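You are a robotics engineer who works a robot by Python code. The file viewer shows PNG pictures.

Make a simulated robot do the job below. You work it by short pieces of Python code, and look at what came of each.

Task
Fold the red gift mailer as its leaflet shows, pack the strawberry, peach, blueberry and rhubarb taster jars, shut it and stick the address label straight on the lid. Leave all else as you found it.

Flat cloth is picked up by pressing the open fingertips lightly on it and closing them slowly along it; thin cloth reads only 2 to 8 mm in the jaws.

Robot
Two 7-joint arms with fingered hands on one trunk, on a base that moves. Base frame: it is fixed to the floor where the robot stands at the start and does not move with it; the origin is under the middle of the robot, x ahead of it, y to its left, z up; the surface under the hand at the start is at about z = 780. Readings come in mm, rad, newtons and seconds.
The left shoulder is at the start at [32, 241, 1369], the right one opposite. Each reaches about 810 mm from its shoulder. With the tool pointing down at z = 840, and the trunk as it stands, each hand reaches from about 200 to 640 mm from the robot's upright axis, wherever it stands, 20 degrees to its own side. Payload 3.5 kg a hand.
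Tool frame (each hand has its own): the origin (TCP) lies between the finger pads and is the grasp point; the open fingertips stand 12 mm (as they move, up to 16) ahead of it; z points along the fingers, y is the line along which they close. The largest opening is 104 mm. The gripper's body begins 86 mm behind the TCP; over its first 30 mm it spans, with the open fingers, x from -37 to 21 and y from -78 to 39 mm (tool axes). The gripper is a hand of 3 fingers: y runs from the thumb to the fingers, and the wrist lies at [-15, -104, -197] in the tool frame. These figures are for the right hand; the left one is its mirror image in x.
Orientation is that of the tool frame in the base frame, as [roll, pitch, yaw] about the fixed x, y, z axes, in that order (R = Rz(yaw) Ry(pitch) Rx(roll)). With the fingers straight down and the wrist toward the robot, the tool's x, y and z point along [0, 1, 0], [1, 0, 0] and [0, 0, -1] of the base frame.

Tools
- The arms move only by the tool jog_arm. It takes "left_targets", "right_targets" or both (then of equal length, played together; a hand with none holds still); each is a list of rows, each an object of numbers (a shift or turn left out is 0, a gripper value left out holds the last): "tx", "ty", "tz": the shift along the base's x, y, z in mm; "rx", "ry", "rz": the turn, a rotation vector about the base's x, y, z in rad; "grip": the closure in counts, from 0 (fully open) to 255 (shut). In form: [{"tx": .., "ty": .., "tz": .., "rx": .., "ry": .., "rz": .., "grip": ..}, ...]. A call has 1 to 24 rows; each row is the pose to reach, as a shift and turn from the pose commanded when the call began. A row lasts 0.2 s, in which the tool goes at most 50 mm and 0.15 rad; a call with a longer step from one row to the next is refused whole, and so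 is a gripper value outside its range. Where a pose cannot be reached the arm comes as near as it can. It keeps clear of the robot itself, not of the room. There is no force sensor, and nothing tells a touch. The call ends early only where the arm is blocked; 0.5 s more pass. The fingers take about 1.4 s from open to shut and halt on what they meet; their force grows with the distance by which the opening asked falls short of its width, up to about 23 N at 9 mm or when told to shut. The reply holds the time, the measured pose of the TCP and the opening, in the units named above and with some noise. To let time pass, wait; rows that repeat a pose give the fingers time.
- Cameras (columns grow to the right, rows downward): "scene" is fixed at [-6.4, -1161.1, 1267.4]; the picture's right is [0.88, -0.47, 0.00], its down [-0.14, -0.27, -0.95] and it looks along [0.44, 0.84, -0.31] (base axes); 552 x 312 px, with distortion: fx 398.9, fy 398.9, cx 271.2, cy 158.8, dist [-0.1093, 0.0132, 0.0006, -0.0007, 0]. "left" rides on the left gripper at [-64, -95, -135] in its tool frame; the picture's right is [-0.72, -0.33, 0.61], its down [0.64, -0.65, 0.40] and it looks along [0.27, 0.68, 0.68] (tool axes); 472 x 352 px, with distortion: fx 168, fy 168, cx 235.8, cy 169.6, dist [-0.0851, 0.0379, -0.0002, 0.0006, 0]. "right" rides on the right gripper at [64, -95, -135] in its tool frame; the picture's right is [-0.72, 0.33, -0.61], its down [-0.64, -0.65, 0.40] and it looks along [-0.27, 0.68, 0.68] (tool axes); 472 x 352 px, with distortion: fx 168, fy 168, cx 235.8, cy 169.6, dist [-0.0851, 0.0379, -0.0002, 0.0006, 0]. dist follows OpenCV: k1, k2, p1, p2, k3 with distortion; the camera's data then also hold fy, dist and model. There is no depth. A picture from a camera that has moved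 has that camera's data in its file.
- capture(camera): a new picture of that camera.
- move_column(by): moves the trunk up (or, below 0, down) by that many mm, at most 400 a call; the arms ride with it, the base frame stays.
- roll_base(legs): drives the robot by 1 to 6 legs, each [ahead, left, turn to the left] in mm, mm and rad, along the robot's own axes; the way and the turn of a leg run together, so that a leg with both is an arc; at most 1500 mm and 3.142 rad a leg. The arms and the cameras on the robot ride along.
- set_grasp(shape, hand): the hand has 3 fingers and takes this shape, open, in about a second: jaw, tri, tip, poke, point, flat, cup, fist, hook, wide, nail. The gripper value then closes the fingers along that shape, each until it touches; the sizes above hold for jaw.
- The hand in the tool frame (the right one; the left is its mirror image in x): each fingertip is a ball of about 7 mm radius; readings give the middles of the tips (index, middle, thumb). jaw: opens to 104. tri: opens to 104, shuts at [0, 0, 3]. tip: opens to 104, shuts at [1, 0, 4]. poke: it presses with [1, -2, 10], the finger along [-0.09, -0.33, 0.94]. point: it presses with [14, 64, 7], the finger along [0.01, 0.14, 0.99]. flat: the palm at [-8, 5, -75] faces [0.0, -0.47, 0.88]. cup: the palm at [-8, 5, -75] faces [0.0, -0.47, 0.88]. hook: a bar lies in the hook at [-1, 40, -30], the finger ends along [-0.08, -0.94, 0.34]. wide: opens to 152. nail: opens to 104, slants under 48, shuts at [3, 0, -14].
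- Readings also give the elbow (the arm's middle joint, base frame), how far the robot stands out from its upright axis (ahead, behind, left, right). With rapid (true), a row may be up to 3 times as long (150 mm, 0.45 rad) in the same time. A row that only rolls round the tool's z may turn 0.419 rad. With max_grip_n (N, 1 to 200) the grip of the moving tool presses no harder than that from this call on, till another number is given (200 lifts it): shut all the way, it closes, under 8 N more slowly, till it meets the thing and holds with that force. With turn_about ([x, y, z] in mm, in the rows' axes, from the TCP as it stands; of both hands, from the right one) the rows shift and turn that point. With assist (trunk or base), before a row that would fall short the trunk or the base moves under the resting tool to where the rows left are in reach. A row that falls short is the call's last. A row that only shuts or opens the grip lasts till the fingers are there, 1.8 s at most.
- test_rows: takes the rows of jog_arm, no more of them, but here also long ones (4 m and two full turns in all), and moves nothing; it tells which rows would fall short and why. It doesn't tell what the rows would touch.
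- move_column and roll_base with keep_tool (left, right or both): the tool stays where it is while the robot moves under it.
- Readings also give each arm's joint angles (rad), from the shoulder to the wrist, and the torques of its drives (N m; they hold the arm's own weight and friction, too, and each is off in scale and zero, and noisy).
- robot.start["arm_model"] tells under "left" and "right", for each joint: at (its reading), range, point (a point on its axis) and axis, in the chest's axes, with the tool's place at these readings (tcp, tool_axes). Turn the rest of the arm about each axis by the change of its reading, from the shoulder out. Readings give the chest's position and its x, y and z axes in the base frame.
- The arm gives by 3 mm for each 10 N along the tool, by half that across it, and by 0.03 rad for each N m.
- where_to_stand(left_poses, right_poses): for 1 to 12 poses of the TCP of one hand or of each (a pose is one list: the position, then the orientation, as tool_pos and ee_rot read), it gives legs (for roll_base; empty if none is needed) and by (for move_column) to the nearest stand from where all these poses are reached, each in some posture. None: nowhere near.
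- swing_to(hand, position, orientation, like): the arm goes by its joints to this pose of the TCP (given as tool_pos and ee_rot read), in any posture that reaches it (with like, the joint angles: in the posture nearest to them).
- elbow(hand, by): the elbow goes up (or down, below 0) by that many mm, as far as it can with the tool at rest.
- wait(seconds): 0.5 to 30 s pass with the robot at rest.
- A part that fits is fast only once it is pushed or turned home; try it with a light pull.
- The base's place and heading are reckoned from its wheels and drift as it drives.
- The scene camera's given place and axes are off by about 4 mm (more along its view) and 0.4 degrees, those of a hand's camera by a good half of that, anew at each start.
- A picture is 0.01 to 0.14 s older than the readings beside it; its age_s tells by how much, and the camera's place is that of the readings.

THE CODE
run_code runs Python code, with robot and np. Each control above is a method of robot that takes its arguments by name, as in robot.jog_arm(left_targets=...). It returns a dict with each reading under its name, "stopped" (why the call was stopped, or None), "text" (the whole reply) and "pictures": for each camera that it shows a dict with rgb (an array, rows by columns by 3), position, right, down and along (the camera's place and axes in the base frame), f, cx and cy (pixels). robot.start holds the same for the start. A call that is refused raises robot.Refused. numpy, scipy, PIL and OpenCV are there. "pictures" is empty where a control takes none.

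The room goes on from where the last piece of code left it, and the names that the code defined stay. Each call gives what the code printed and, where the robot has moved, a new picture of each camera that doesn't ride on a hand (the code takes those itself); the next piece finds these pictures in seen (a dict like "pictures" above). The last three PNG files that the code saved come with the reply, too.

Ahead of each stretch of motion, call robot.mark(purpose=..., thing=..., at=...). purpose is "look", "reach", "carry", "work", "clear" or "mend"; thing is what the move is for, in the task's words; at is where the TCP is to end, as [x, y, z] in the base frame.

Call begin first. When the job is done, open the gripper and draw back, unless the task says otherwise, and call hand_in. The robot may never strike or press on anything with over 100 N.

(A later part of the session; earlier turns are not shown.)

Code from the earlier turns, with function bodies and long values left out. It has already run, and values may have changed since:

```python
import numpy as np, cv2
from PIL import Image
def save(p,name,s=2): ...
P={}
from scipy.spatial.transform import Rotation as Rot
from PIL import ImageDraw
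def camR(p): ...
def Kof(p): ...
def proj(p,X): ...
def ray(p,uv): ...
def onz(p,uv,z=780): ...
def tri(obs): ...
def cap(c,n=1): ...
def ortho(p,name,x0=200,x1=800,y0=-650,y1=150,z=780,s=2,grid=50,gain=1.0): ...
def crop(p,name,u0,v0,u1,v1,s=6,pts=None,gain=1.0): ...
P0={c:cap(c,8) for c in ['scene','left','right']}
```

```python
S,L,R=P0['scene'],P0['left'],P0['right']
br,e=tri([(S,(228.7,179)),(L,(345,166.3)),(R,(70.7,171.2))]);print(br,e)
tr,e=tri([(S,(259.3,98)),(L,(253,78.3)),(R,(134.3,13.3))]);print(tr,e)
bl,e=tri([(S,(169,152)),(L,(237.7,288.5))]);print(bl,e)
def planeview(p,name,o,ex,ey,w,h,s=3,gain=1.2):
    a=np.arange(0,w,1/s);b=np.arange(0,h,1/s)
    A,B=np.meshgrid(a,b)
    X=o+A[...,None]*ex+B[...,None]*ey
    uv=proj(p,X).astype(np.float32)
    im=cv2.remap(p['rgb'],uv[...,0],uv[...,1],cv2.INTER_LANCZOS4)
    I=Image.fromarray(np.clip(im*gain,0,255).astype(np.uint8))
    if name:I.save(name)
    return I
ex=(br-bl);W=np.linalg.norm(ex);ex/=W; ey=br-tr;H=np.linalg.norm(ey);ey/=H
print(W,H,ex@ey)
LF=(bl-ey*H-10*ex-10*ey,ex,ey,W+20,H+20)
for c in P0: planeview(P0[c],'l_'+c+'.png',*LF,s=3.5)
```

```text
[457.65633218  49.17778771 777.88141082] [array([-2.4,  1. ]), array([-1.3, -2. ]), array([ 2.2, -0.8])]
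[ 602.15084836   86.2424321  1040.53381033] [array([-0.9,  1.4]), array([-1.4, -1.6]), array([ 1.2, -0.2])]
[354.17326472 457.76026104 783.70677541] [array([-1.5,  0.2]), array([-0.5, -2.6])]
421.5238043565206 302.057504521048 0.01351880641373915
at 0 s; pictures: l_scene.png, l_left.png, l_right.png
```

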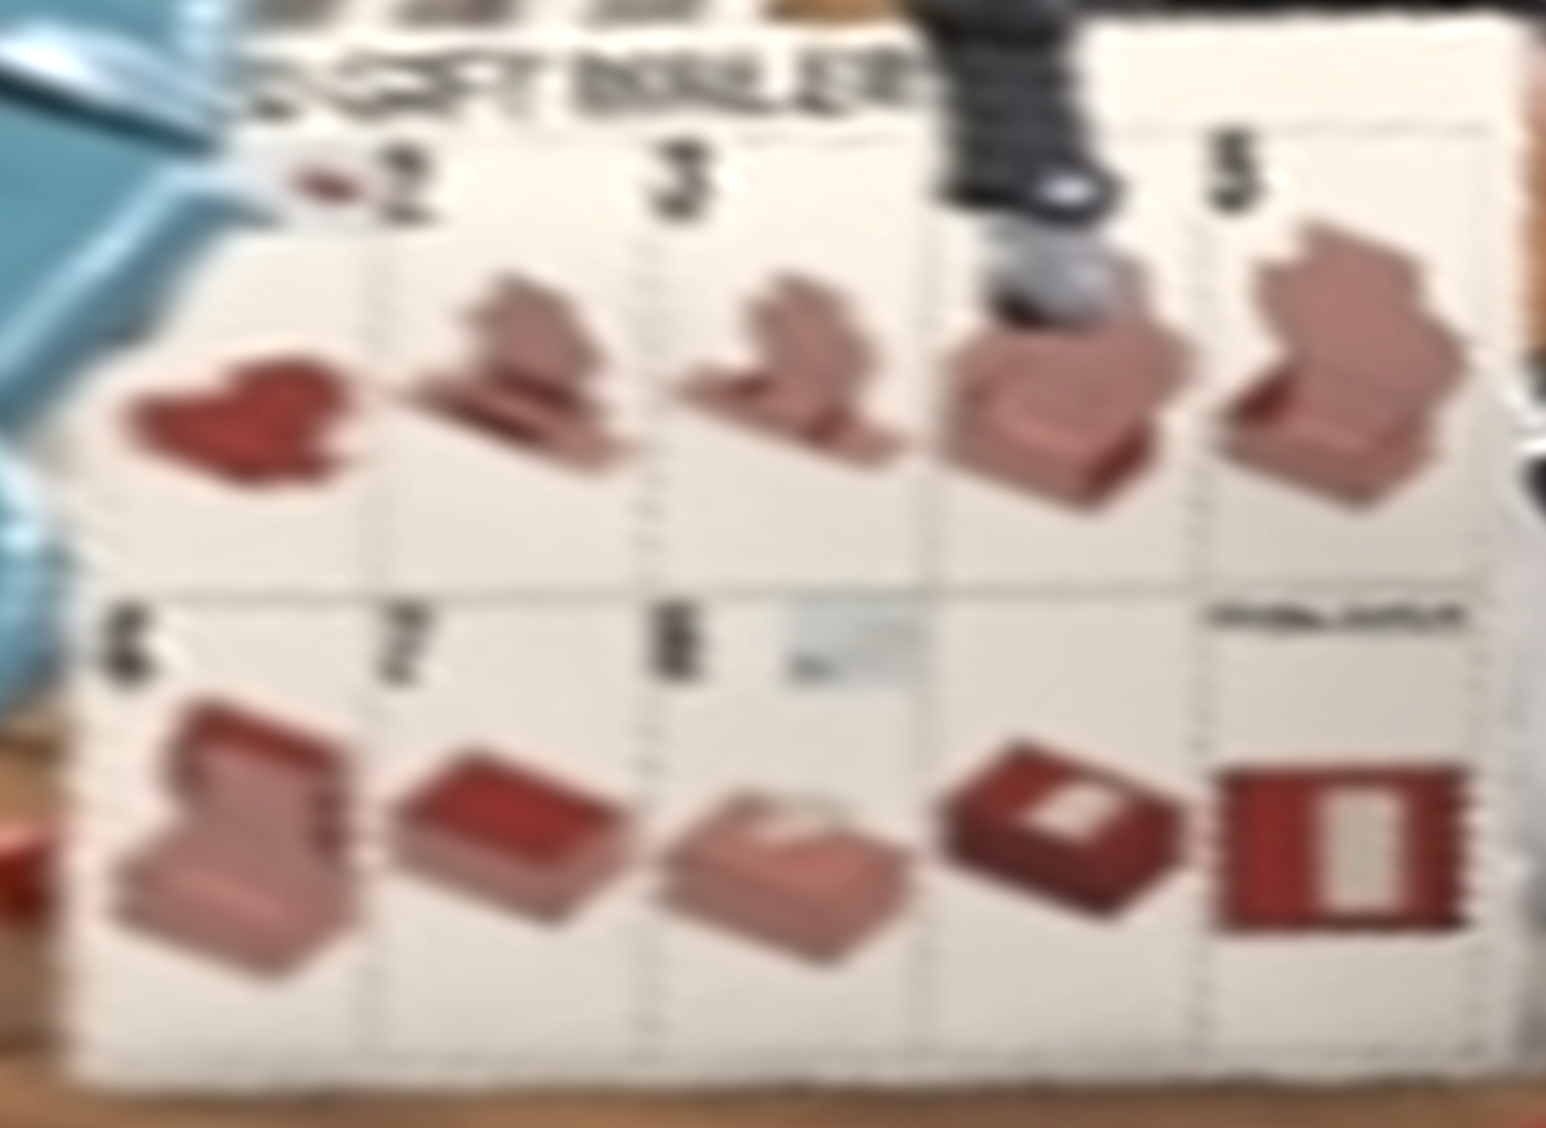

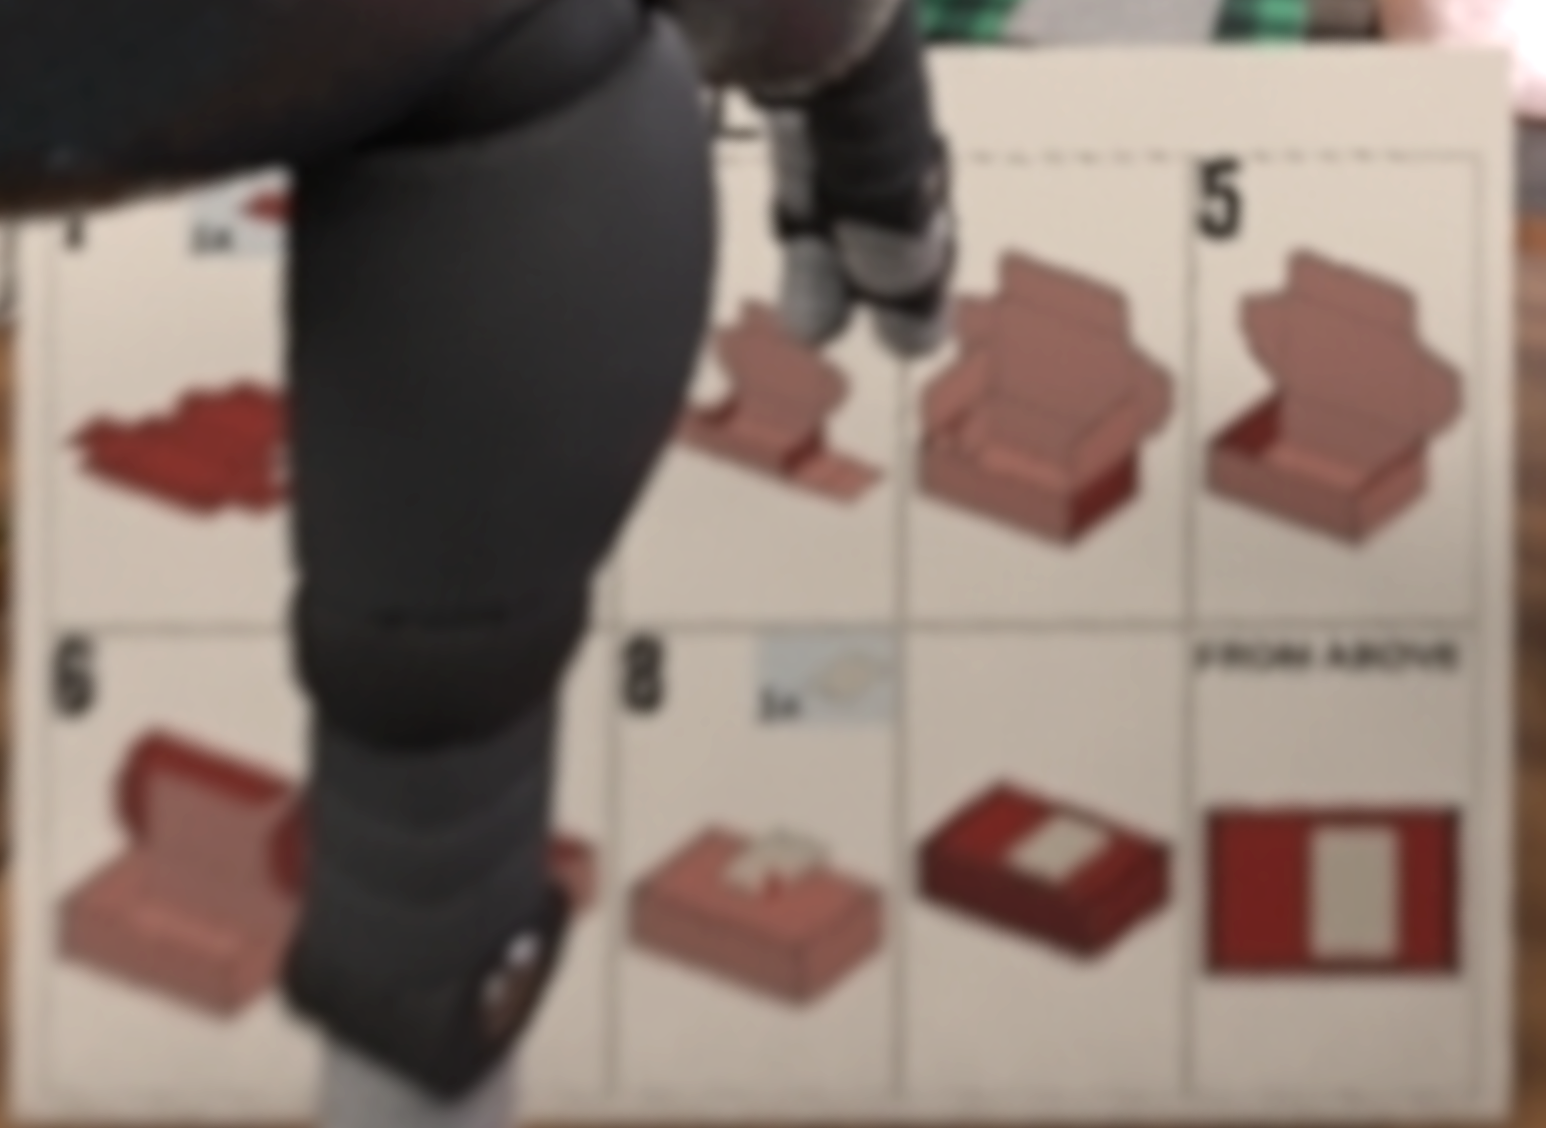

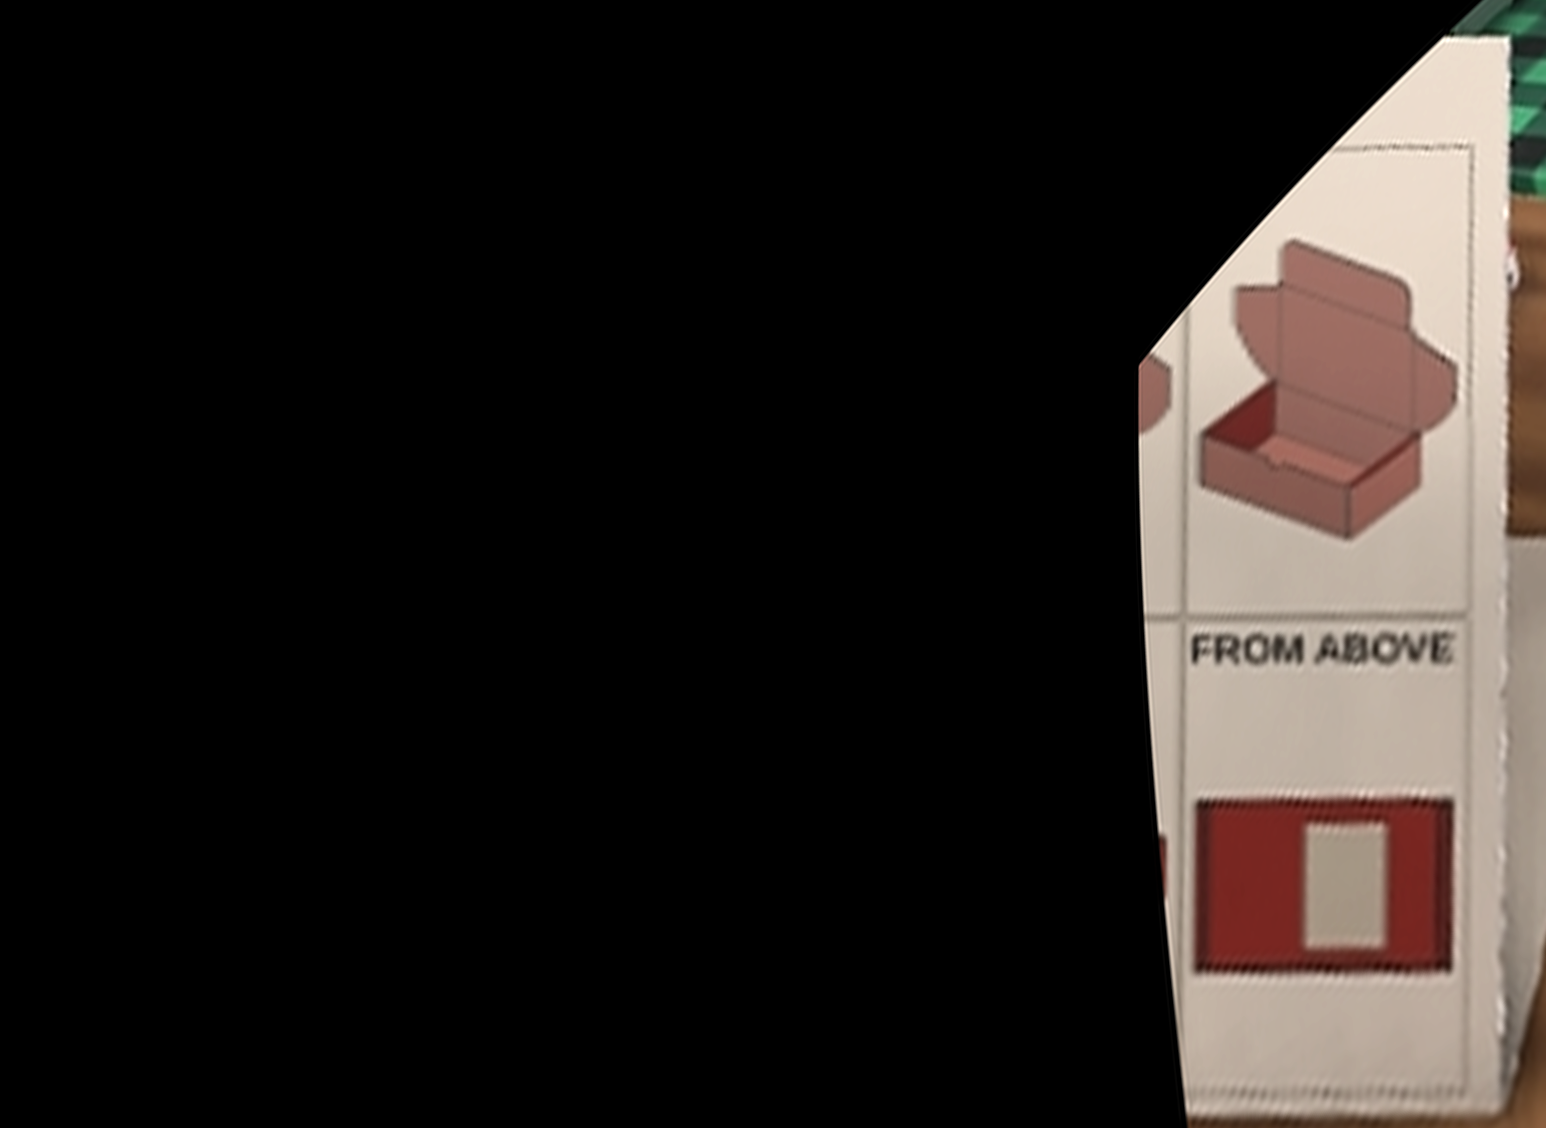

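```python
import time,datetime
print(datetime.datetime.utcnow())
for i in range(4):
    r=robot.capture(camera='right'); print(r['right_tool_pos'],r['right_ee_rot'],r['pictures']['right']['position'],r['pictures']['right']['along'],r['robot x, y, heading'])
print(r.keys())
ortho(S,'a.png',x0=200,x1=1100,y0=-800,y1=700,s=1,grid=100,gain=1.2)
ortho(R,'b.png',x0=260,x1=620,y0=-300,y1=60,s=3.5,grid=20,gain=1.4)
crop(S,'c.png',190,170,430,280,6,gain=1.2)
```

```text
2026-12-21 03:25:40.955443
Traceback (most recent call last):
  File "code5", line 5, in <module>
    r=robot.capture(camera='right'); print(r['right_tool_pos'],r['right_ee_rot'],r['pictures']['right']['position'],r['pictures']['right']['along'],r['robot x, y, heading'])
                                           ~^^^^^^^^^^^^^^^^^^
KeyError: 'right_tool_pos'
at 0 s; pictures: none, as the robot has not moved
```

```python
for i in range(4):
    r=robot.capture(camera='right'); print(r['pictures']['right']['position'],r['pictures']['right']['along'])
print(r.keys(), r['text'])
print([m for m in dir(robot) if not m.startswith('_')])
ortho(S,'a.png',x0=200,x1=1100,y0=-800,y1=700,s=1,grid=100,gain=1.2)
ortho(R,'b.png',x0=260,x1=620,y0=-300,y1=60,s=3.5,grid=20,gain=1.4)
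crop(S,'c.png',190,170,430,280,6,gain=1.2)
```

```text
[ 348.   -98.4 1193.1] [ 0.6827 -0.2671 -0.6802]
[ 348.   -98.4 1193.1] [ 0.6827 -0.2671 -0.6802]
[ 348.   -98.4 1193.1] [ 0.6827 -0.2671 -0.6802]
[ 348.   -98.4 1193.1] [ 0.6827 -0.2671 -0.6802]
dict_keys(['stopped', 'text', 'taken', 'pictures']) taken
['Refused', 'start']
at 0 s; pictures: a.png, b.png, c.png
```

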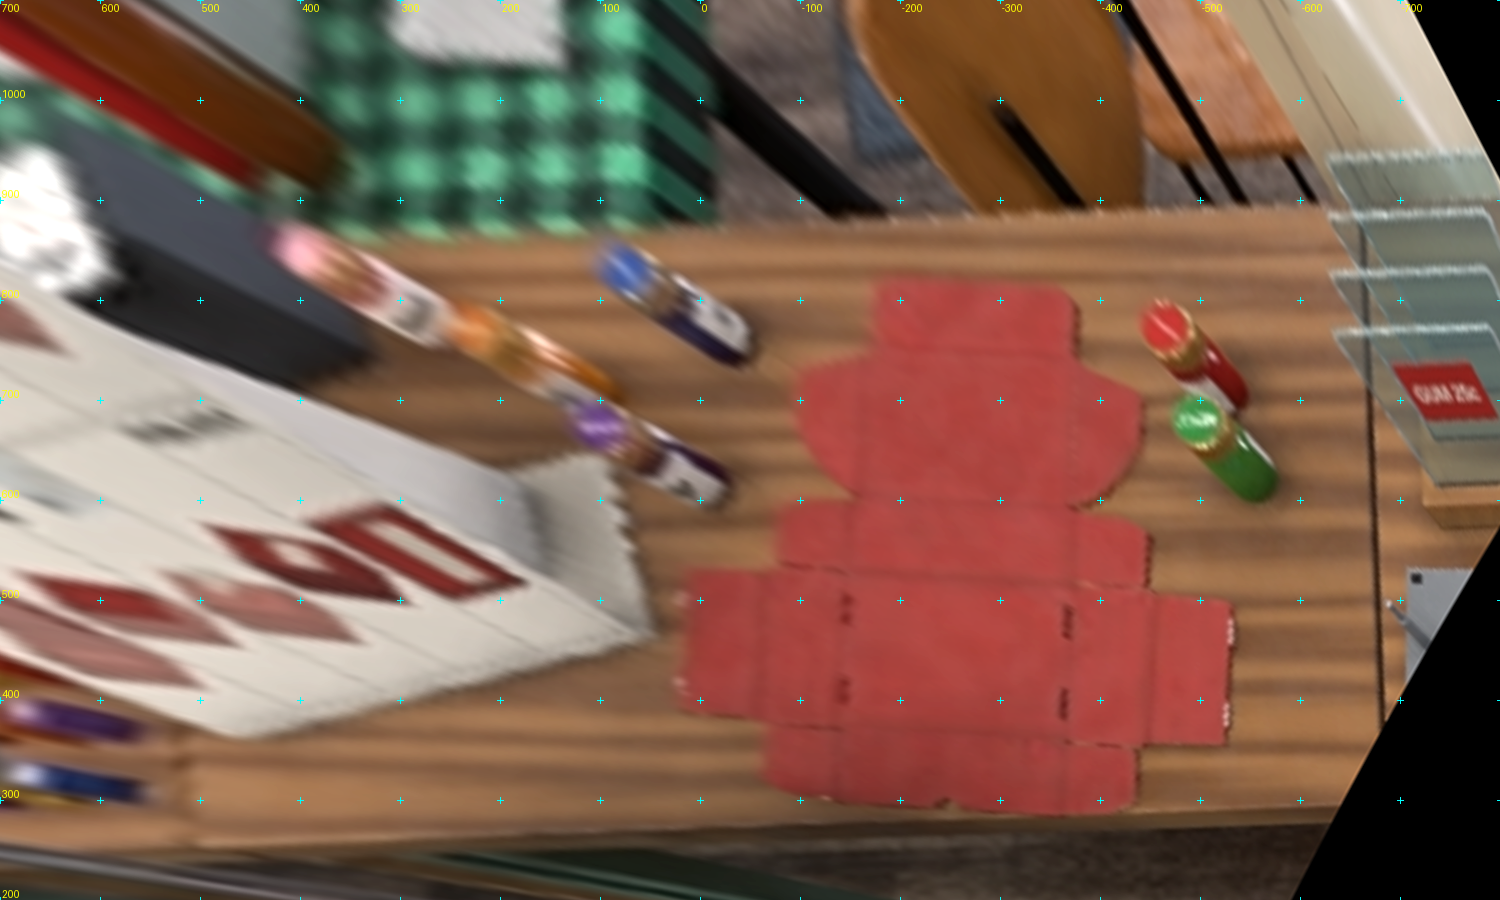

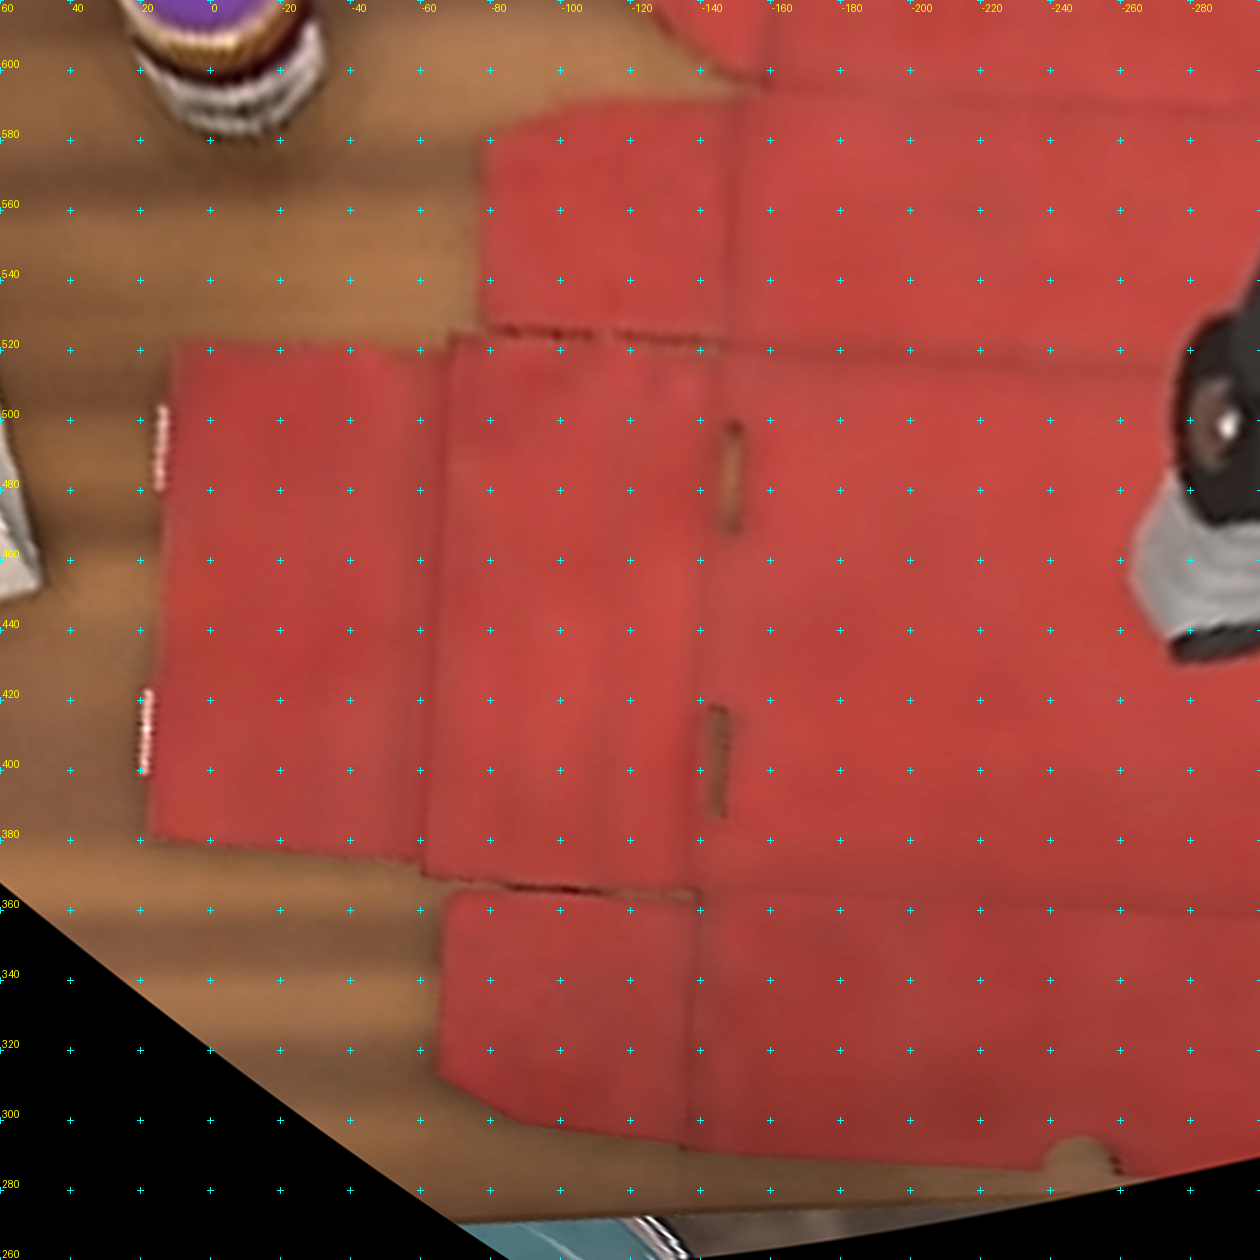

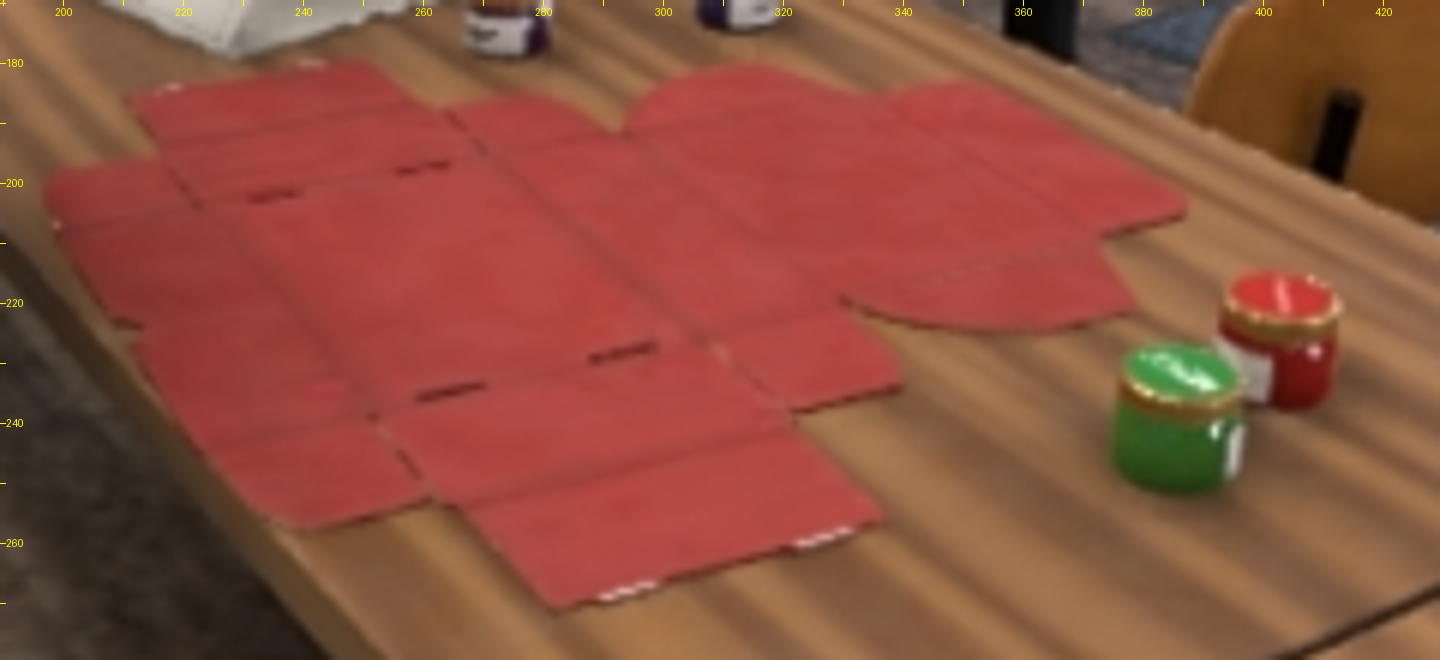

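```python
from scipy.optimize import least_squares
from scipy.spatial.transform import Slerp
np.set_printoptions(precision=1,suppress=True,linewidth=160)
def Rx(a): return Rot.from_euler('x',a,degrees=True).as_matrix()
def Ry(a): return Rot.from_euler('y',a,degrees=True).as_matrix()
def Rz(a): return Rot.from_euler('z',a,degrees=True).as_matrix()
R0=np.array([[0,1,0],[1,0,0],[0,0,-1.]])
A=lambda *a: np.array(a,float)
ST=dict(robot.start)
def meas(h,r=None):
    r=r or ST
    return np.array(r[h+'_tool_pos'],float),Rot.from_euler('xyz',r[h+'_ee_rot']).as_matrix()
CMD={h:meas(h) for h in('left','right')}
GR={'left':0,'right':0}
def sync(h): CMD[h]=meas(h)
def upd(r):
    for k,v in r.items():
        if k!='pictures': ST[k]=v
def tips(h):
    p,Rm=meas(h); return p+np.array(ST[h+'_fingertips'])@Rm.T
def rep(hs=('left','right')):
    print('t',ST['t'],'stopped',ST['stopped'])
    for h in hs:
        p,Rm=meas(h); e=p-CMD[h][0]; er=np.degrees(Rot.from_matrix(Rm@CMD[h][1].T).as_rotvec())
        print(h,p,'err',e,er,'w',ST[h+'_gripper_width'],'q',np.round(ST[h+'_joint angles'],2).tolist(),'tq',ST[h+'_joint torques'],'elb',ST[h+'_elbow'])
        print('   tips',tips(h).round(1).tolist())
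AM=robot.start['arm_model']
def fk(h,q,chest=None):
    m=AM[h]; Rm=np.eye(3); t=np.zeros(3); pts=[]
    for i in range(7):
        pt=np.array(m['point'][i]); pts.append(Rm@pt+t)
        Ri=Rot.from_rotvec(np.array(m['axis'][i])*(q[i]-m['at'][i])).as_matrix()
        t=t+Rm@(pt-Ri@pt); Rm=Rm@Ri
    p=Rm@np.array(m['tcp'])+t; Rt=Rm@np.array(m['tool_axes']).T
    cp,cR=chest or (np.array(ST['chest position']),np.array(ST['chest axes']).T)
    return cp+cR@p,cR@Rt,cp+np.array(pts)@cR.T
def ik(h,p,Rm,q0=None,chest=None,w=3):
    q0=np.array(ST[h+'_joint angles'] if q0 is None else q0); lo,hi=np.array(AM[h]['range']).T
    lo=lo+.03;hi=hi-.03
    def f(q):
        a,b,_=fk(h,q,chest); return np.r_[a-p,300*Rot.from_matrix(b@Rm.T).as_rotvec(),w*(q-q0)]
    s=least_squares(f,np.clip(q0,lo+1e-3,hi-1e-3),bounds=(lo,hi))
    return s.x,np.linalg.norm(s.fun[:6]),fk(h,s.x,chest)[2]
for h in CMD: print(fk(h,ST[h+'_joint angles'])[0],fk(h,ST[h+'_joint angles'])[2][3],CMD[h][0])
def row(h,p,Rm,g=None):
    d=p-CMD[h][0]; rv=Rot.from_matrix(Rm@CMD[h][1].T).as_rotvec()
    o=dict(tx=float(d[0]),ty=float(d[1]),tz=float(d[2]),rx=float(rv[0]),ry=float(rv[1]),rz=float(rv[2]))
    if g is not None:o['grip']=float(g)
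    return o
def test(left=None,right=None):
    kw={}
    if left: kw['left_targets']=[row('left',*w[:2]) for w in left]
    if right: kw['right_targets']=[row('right',*w[:2]) for w in right]
    try:
        r=robot.test_rows(**kw); return r['text']
    except robot.Refused as e: return 'REFUSED '+str(e)
# reach tests in robot-relative coordinates (robot assumed centred on the blank)
print(test(right=[(A(310,-60,830),Ry(-25)@R0)]))
print(test(right=[(A(440,-230,820),Rz(90)@R0)]))
print(test(right=[(A(440,-230,820),Rz(90)@Ry(-25)@R0)]))
print(test(right=[(A(550,-170,820),Rz(90)@Ry(-45)@R0)]))
print(test(right=[(A(440,-80,820),Rz(90)@R0)]))
print(test(left=[(A(440,40,790),Rz(-45)@R0)]))
# torso outline
for uv in [(128,130),(20,140),(100,140),(120,110)]:
    d=ray(S,uv)[0]; t=(0-S['position'][1])/d[1]; print(uv,S['position']+d*t)
```

```text
[ 355.2  205.  1075.1] [  75.5  319.4 1078.3] [ 355.7  204.6 1077.1]
[ 441.3 -161.8 1056. ] [ 152.5 -323.8 1102.8] [ 440.5 -161.6 1056.9]
every row is in reach
right fingertips at the last pose, as now bent (base frame): [[365.0, -54.0, 852.0], [366.0, -71.0, 852.0], [258.0, -60.0, 804.0]]
every row is in reach
right fingertips at the last pose, as now bent (base frame): [[435.0, -172.0, 818.0], [452.0, -171.0, 817.0], [441.0, -289.0, 819.0]]
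right hand would fall short: row 1 (row 1: the arm is stretched; short by 22.0 mm and 0.14 rad; the last pose is in reach with the trunk moved by -100.0 mm; with assist the robot looks for a place from which the rows are in reach)
right fingertips at the last pose, as now bent (base frame): [[435.0, -176.0, 842.0], [452.0, -175.0, 842.0], [441.0, -283.0, 794.0]]
right hand would fall short: row 1 (row 1: the arm is stretched; short by 76.0 mm and 0.506 rad; the last pose is in reach with the trunk moved by -300.0 mm; with assist the robot looks for a place from which the rows are in reach)
right fingertips at the last pose, as now bent (base frame): [[545.0, -127.0, 859.0], [562.0, -126.0, 859.0], [551.0, -211.0, 778.0]]
every row is in reach
right fingertips at the last pose, as now bent (base frame): [[435.0, -22.0, 818.0], [452.0, -21.0, 817.0], [441.0, -139.0, 819.0]]
every row is in reach
left fingertips at the last pose, as now bent (base frame): [[476.0, -6.0, 786.0], [489.0, 5.0, 786.0], [398.0, 81.0, 787.0]]
(128, 130) [ 143.6    0.  1002.3]
(20, 140) [-136.7    0.  1009.6]
(100, 140) [ 64.3   0.  983. ]
(120, 110) [ 127.4    0.  1062. ]
at 0 s; pictures: scene
```

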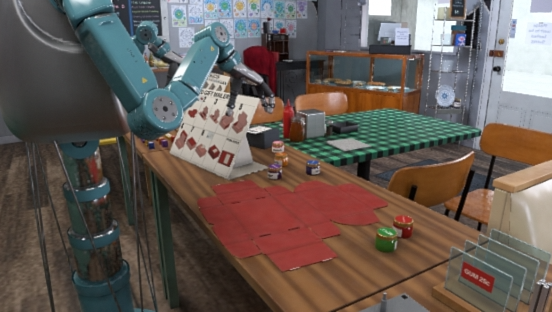

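```python
robot.mark(purpose='reach',thing='red gift mailer',at=[440,-415,907])
r=robot.roll_base(legs=[[0,-255,0]]); upd(r); sync('left');sync('right')
print(r['text'])
P1={c:cap(c,4) for c in ['scene','left','right']}
r=robot.move_column(by=-130); upd(r); sync('left');sync('right')
print(r['text'])
P2={c:cap(c,4) for c in ['scene','left','right']}
save(P1['left'],'a.png',2);save(P2['left'],'b.png',2);save(P2['right'],'c.png',2)
```

```text
t: 2.2
left_tool_pos: [354.6, -52.5, 1076.0]
left_ee_rot: [3.139, 0.0, 1.575]
left_gripper_width: 103.7
left_shape: jaw
left_fingertips: [[-5.5, 57.6, 3.0], [10.7, 58.9, 4.2], [0.1, -59.1, 2.1]]
left_joint angles: [0.087, 0.284, -0.232, 2.496, 0.103, -1.852, 0.38]
left_joint torques: [4.67, 1.37, 1.44, 3.35, -0.21, 0.58, 0.01]
left_elbow: [73.2, 62.1, 1080.0]
right_tool_pos: [440.5, -418.9, 1058.0]
right_ee_rot: [3.139, 0.001, 1.572]
right_gripper_width: 103.6
right_shape: jaw
right_fingertips: [[6.5, 58.9, 3.4], [-11.1, 58.8, 3.8], [-0.1, -58.8, 2.6]]
right_joint angles: [0.372, 0.325, -0.469, 2.131, 0.136, -1.707, 0.567]
right_joint torques: [8.57, 0.25, 2.37, 4.35, -0.19, 0.58, 0.1]
right_elbow: [152.6, -581.0, 1103.6]
trunk travel left (down, up): [-464.0, 290.0]
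robot x, y, heading: [0.7, -259.1, 0.003]
stands out: [517.0, 240.0, 380.0, 392.0]
chest position: [11.7, -257.1, 1369.4]
chest axes: [[0.9994, 0.0032, -0.0339], [-0.0032, 1.0, 0.0005], [0.0339, -0.0004, 0.9994]]
t: 4.3
left_tool_pos: [358.1, -52.7, 929.4]
left_ee_rot: [-3.087, 0.001, 1.572]
left_gripper_width: 103.7
left_shape: jaw
left_fingertips: [[-5.5, 57.6, 3.0], [10.7, 58.9, 4.2], [0.1, -59.1, 2.1]]
left_joint angles: [0.086, 0.265, -0.222, 2.508, 0.089, -1.855, 0.36]
left_joint torques: [3.89, 1.58, 1.4, 3.17, -0.18, 0.67, -0.02]
left_elbow: [82.1, 58.4, 947.1]
right_tool_pos: [440.8, -418.8, 928.4]
right_ee_rot: [3.139, 0.001, 1.572]
right_gripper_width: 103.6
right_shape: jaw
right_fingertips: [[6.5, 58.9, 3.4], [-11.1, 58.8, 3.8], [-0.1, -58.8, 2.6]]
right_joint angles: [0.332, 0.229, -0.389, 2.224, 0.04, -1.754, 0.454]
right_joint torques: [6.95, 0.37, 1.7, 4.1, -0.19, 0.66, 0.12]
right_elbow: [149.3, -559.1, 953.5]
trunk travel left (down, up): [-334.0, 420.0]
robot x, y, heading: [0.6, -259.6, 0.003]
stands out: [517.0, 240.0, 374.0, 362.0]
chest position: [35.9, -258.4, 1240.8]
chest axes: [[0.9949, 0.0032, -0.101], [-0.0032, 1.0, 0.0], [0.101, 0.0003, 0.9949]]
at 4 s; pictures: scene, a.png, b.png, c.png
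```

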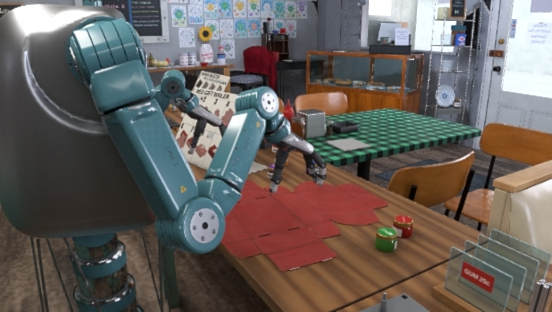

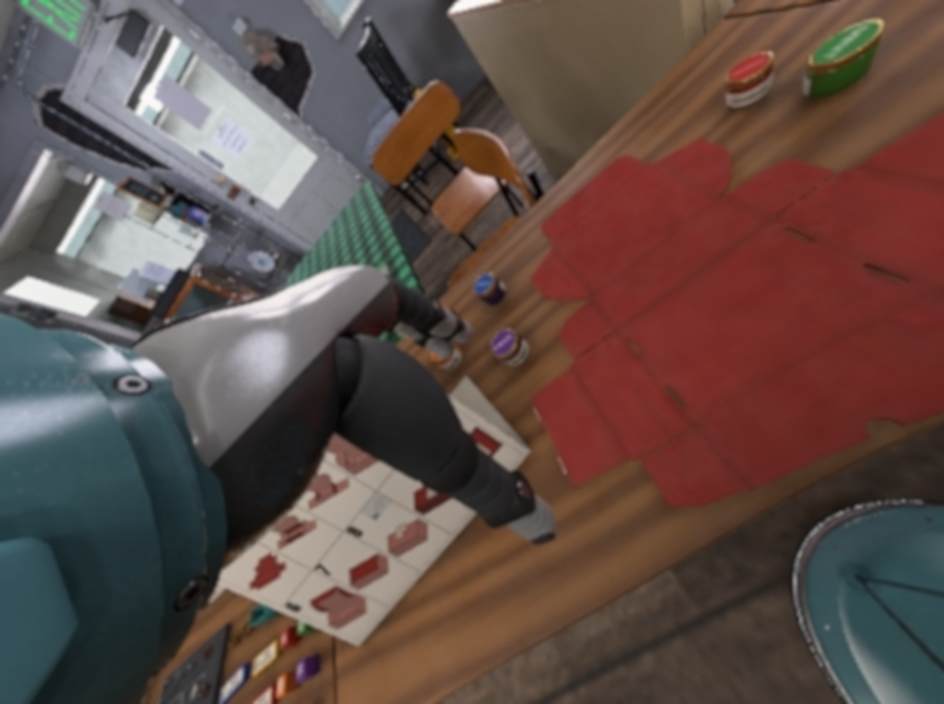

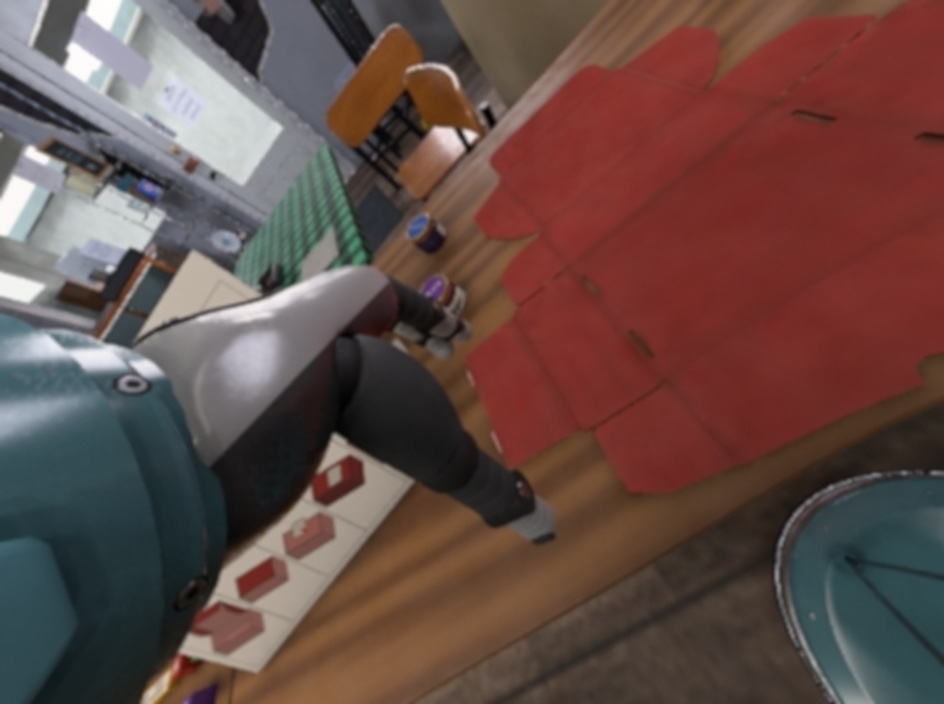

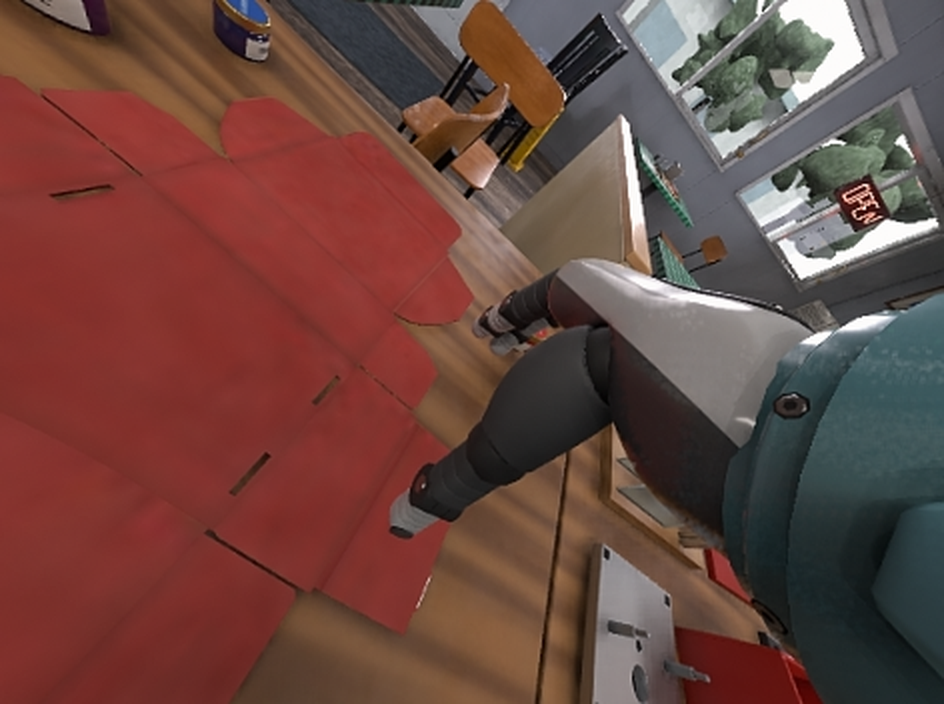

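```python
planeview(P1['left'],'a.png',*LF,s=2.6,gain=1.3)
a=ortho(P2['left'],None,x0=260,x1=640,y0=-560,y1=40,s=2,grid=50,gain=1.4)
b=ortho(P2['right'],None,x0=260,x1=640,y0=-560,y1=40,s=2,grid=50,gain=1.4)
def stack(ims,name,vert=True):
    arr=[np.array(i) for i in ims]
    if vert:
        w=max(x.shape[1] for x in arr); arr=[np.pad(x,((0,0),(0,w-x.shape[1]),(0,0))) for x in arr]
    else:
        h=max(x.shape[0] for x in arr); arr=[np.pad(x,((0,h-x.shape[0]),(0,0),(0,0))) for x in arr]
    Image.fromarray(np.concatenate(arr,0 if vert else 1)).save(name)
stack([a,b],'b.png')
```

```text
at 4 s; pictures: a.png, b.png
```

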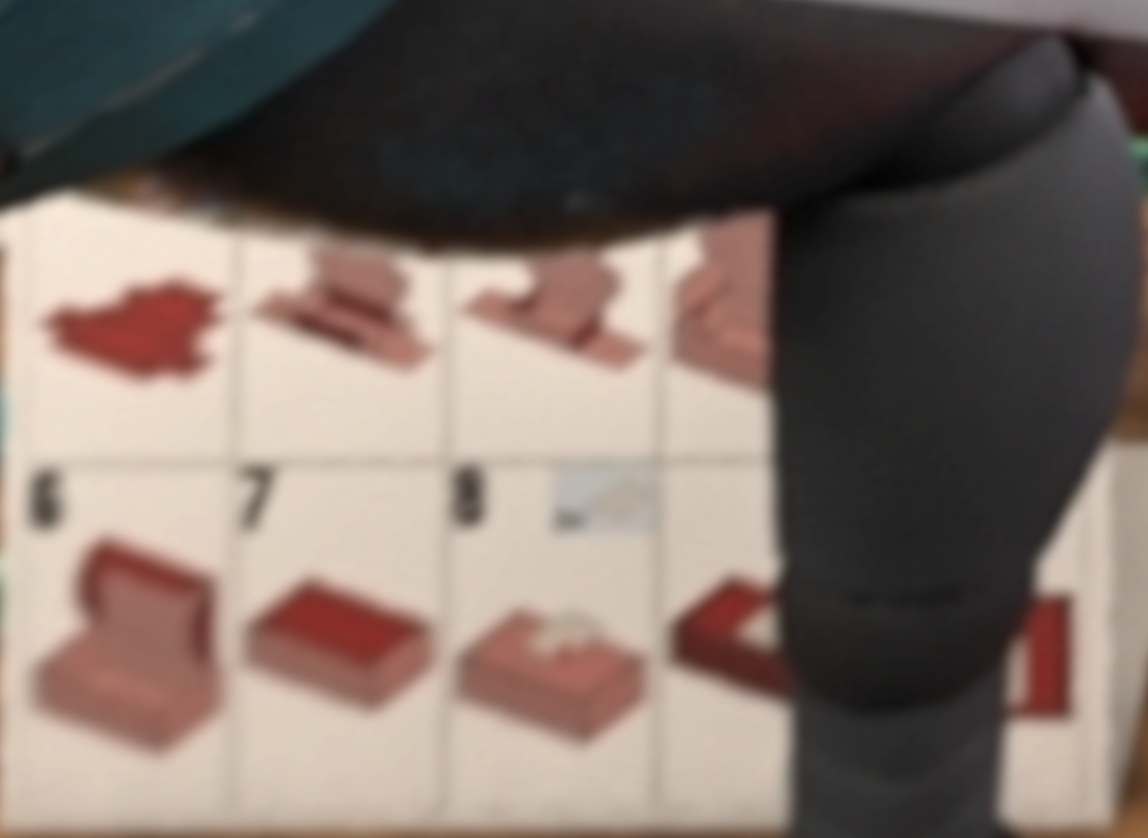

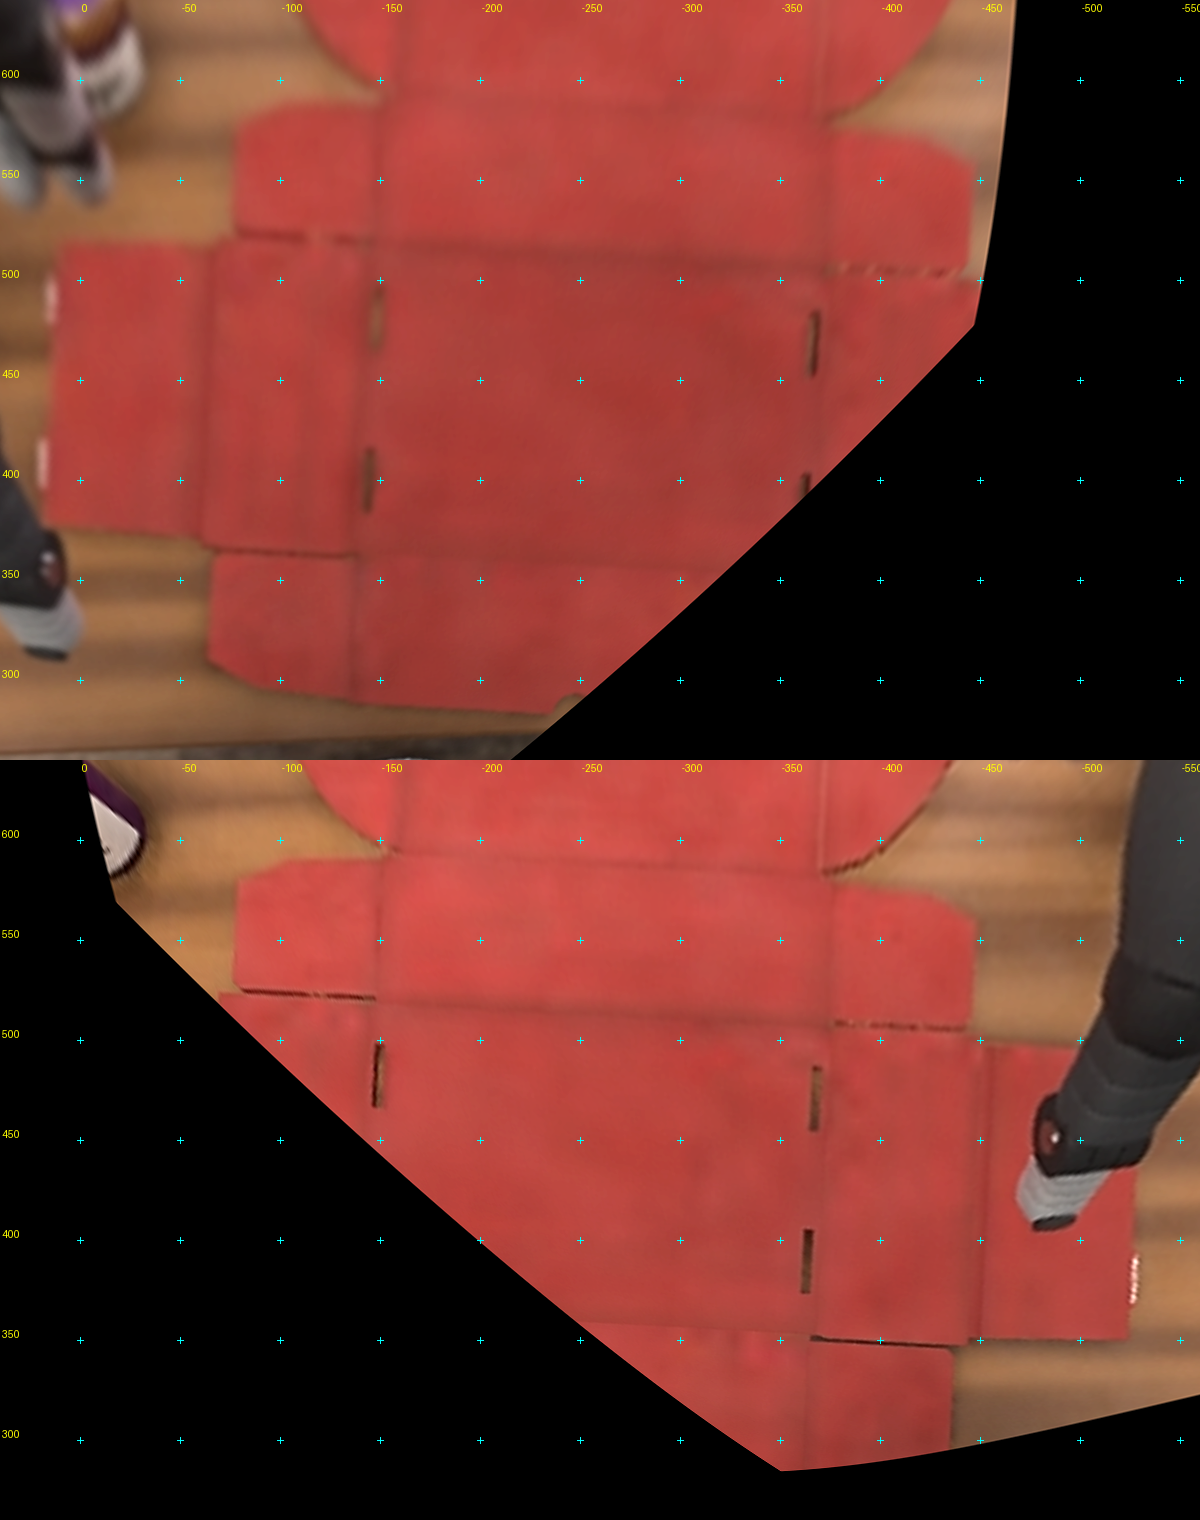

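```python
ZT=779.0
BX=dict(c=A(435,-255.6,ZT),a=-3.05)
def B(X,Y,Z): return BX['c']+Rz(BX['a'])@A(X,Y,Z)
def toB(p): return (np.asarray(p)-BX['c'])@Rz(BX['a'])
def O(yaw=0,tilt=0,lean=0):
    # yaw about z (box frame); tilt>0: fingers point forward (wrist lower); lean about the closing axis
    return Rz(BX['a']+yaw)@Ry(-tilt)@Rx(lean)@R0
def interp(a,b,s):
    rv=Rot.from_matrix(b[1]@a[1].T).as_rotvec()
    return a[0]+(b[0]-a[0])*s, Rot.from_rotvec(rv*s).as_matrix()@a[1]
def cost(a,b,v,w): return max(np.linalg.norm(b[0]-a[0])/v, Rot.from_matrix(b[1]@a[1].T).magnitude()/w,1e-6)
def sample(h,wps,n=None,v=40,w=0.13):
    # wps: (p,R[,grip]); equal-speed sampling along the polyline
    W=[(CMD[h][0],CMD[h][1],GR[h])]
    for x in wps: W.append((np.array(x[0],float),x[1] if x[1] is not None else W[-1][1],x[2] if len(x)>2 and x[2] is not None else W[-1][2]))
    c=np.r_[0,np.cumsum([cost(W[i],W[i+1],v,w) for i in range(len(W)-1)])]
    if n is None: n=max(1,int(np.ceil(c[-1]-1e-6)))
    out=[]
    for t in np.linspace(0,c[-1],n+1)[1:]:
        i=min(np.searchsorted(c,t-1e-9)-1,len(W)-2); i=max(i,0); s=(t-c[i])/(c[i+1]-c[i])
        p,Rm=interp(W[i],W[i+1],s); out.append((p,Rm,W[i][2]+(W[i+1][2]-W[i][2])*s))
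    return out
def play(left=None,right=None,quiet=False,**kw):
    n=max(len(left or []),len(right or []))
    T={h:(list(x)+[x[-1]]*(n-len(x))) for h,x in(('left',left),('right',right)) if x}
    for i in range(0,n,24):
        k={h+'_targets':[row(h,*w) for w in T[h][i:i+24]] for h in T}
        r=robot.jog_arm(**k,**kw); upd(r); globals()['LAST']=r
        for h in T:
            w=T[h][min(i+24,n)-1]; CMD[h]=(np.array(w[0]),w[1])
            if len(w)>2 and w[2] is not None: GR[h]=w[2]
        if r['stopped']:
            print('STOPPED',r['stopped']); print(r['text'][:400])
            for h in T: sync(h)
            break
    if not quiet: rep(list(T))
    return r
def go(left=None,right=None,v=40,w=0.13,dry=False,**kw):
    n=max([len(sample(h,x,v=v,w=w)) for h,x in(('left',left),('right',right)) if x])
    l=sample('left',left,n,v,w) if left else None; r=sample('right',right,n,v,w) if right else None
    if dry:
        st=max(1,int(np.ceil(n/24))); return test(l and l[::-st][::-1],r and r[::-st][::-1])
    return play(l,r,**kw)
print(go(left=[(B(5,45,50),O(-70),255)],right=[(B(-150,-70,60),O(0),165)],dry=True))
print(go(left=[(B(5,45,10),O(-70),255)],right=[(B(-165,-70,-5),O(0,15),165),(B(-50,-70,55),O(0,0),165)],dry=True))
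print(go(left=[(B(5,45,10),O(-70),255)],right=[(B(-165,-70,-5),O(0,30),165)],dry=True))
```

```text
right hand would fall short: row 9, 10 (row 9: the arm would meet the robot's body; short by 13.0 mm and 0.0 rad; the last pose is in reach with the trunk moved by 50.0 mm; with assist the robot looks for a place from which the rows are in reach)
left fingertips at the last pose, as now bent (base frame): [[453.0, -268.0, 825.0], [470.0, -264.0, 824.0], [425.0, -154.0, 826.0]]
right fingertips at the last pose, as now bent (base frame): [[340.0, -314.0, 835.0], [340.0, -331.0, 834.0], [223.0, -314.0, 836.0]]
right hand would fall short: row 5, 6, 7 (row 5: the arm would meet the robot's body; short by 5.0 mm and 0.0 rad; another posture of the arm reaches the last pose; with assist the robot looks for a place from which the rows are in reach)
left fingertips at the last pose, as now bent (base frame): [[453.0, -268.0, 785.0], [470.0, -264.0, 784.0], [425.0, -154.0, 786.0]]
right fingertips at the last pose, as now bent (base frame): [[440.0, -319.0, 830.0], [440.0, -336.0, 829.0], [323.0, -319.0, 831.0]]
right hand would fall short: row 7, 8, 9, 10 (row 7: the arm would meet the robot's body; short by 5.0 mm and 0.017 rad; the last pose is in reach with the trunk moved by 50.0 mm; with assist the robot looks for a place from which the rows are in reach)
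left fingertips at the last pose, as now bent (base frame): [[453.0, -268.0, 785.0], [470.0, -264.0, 784.0], [425.0, -154.0, 786.0]]
right fingertips at the last pose, as now bent (base frame): [[319.0, -313.0, 799.0], [319.0, -330.0, 799.0], [217.0, -314.0, 742.0]]
at 4 s; pictures: scene
```

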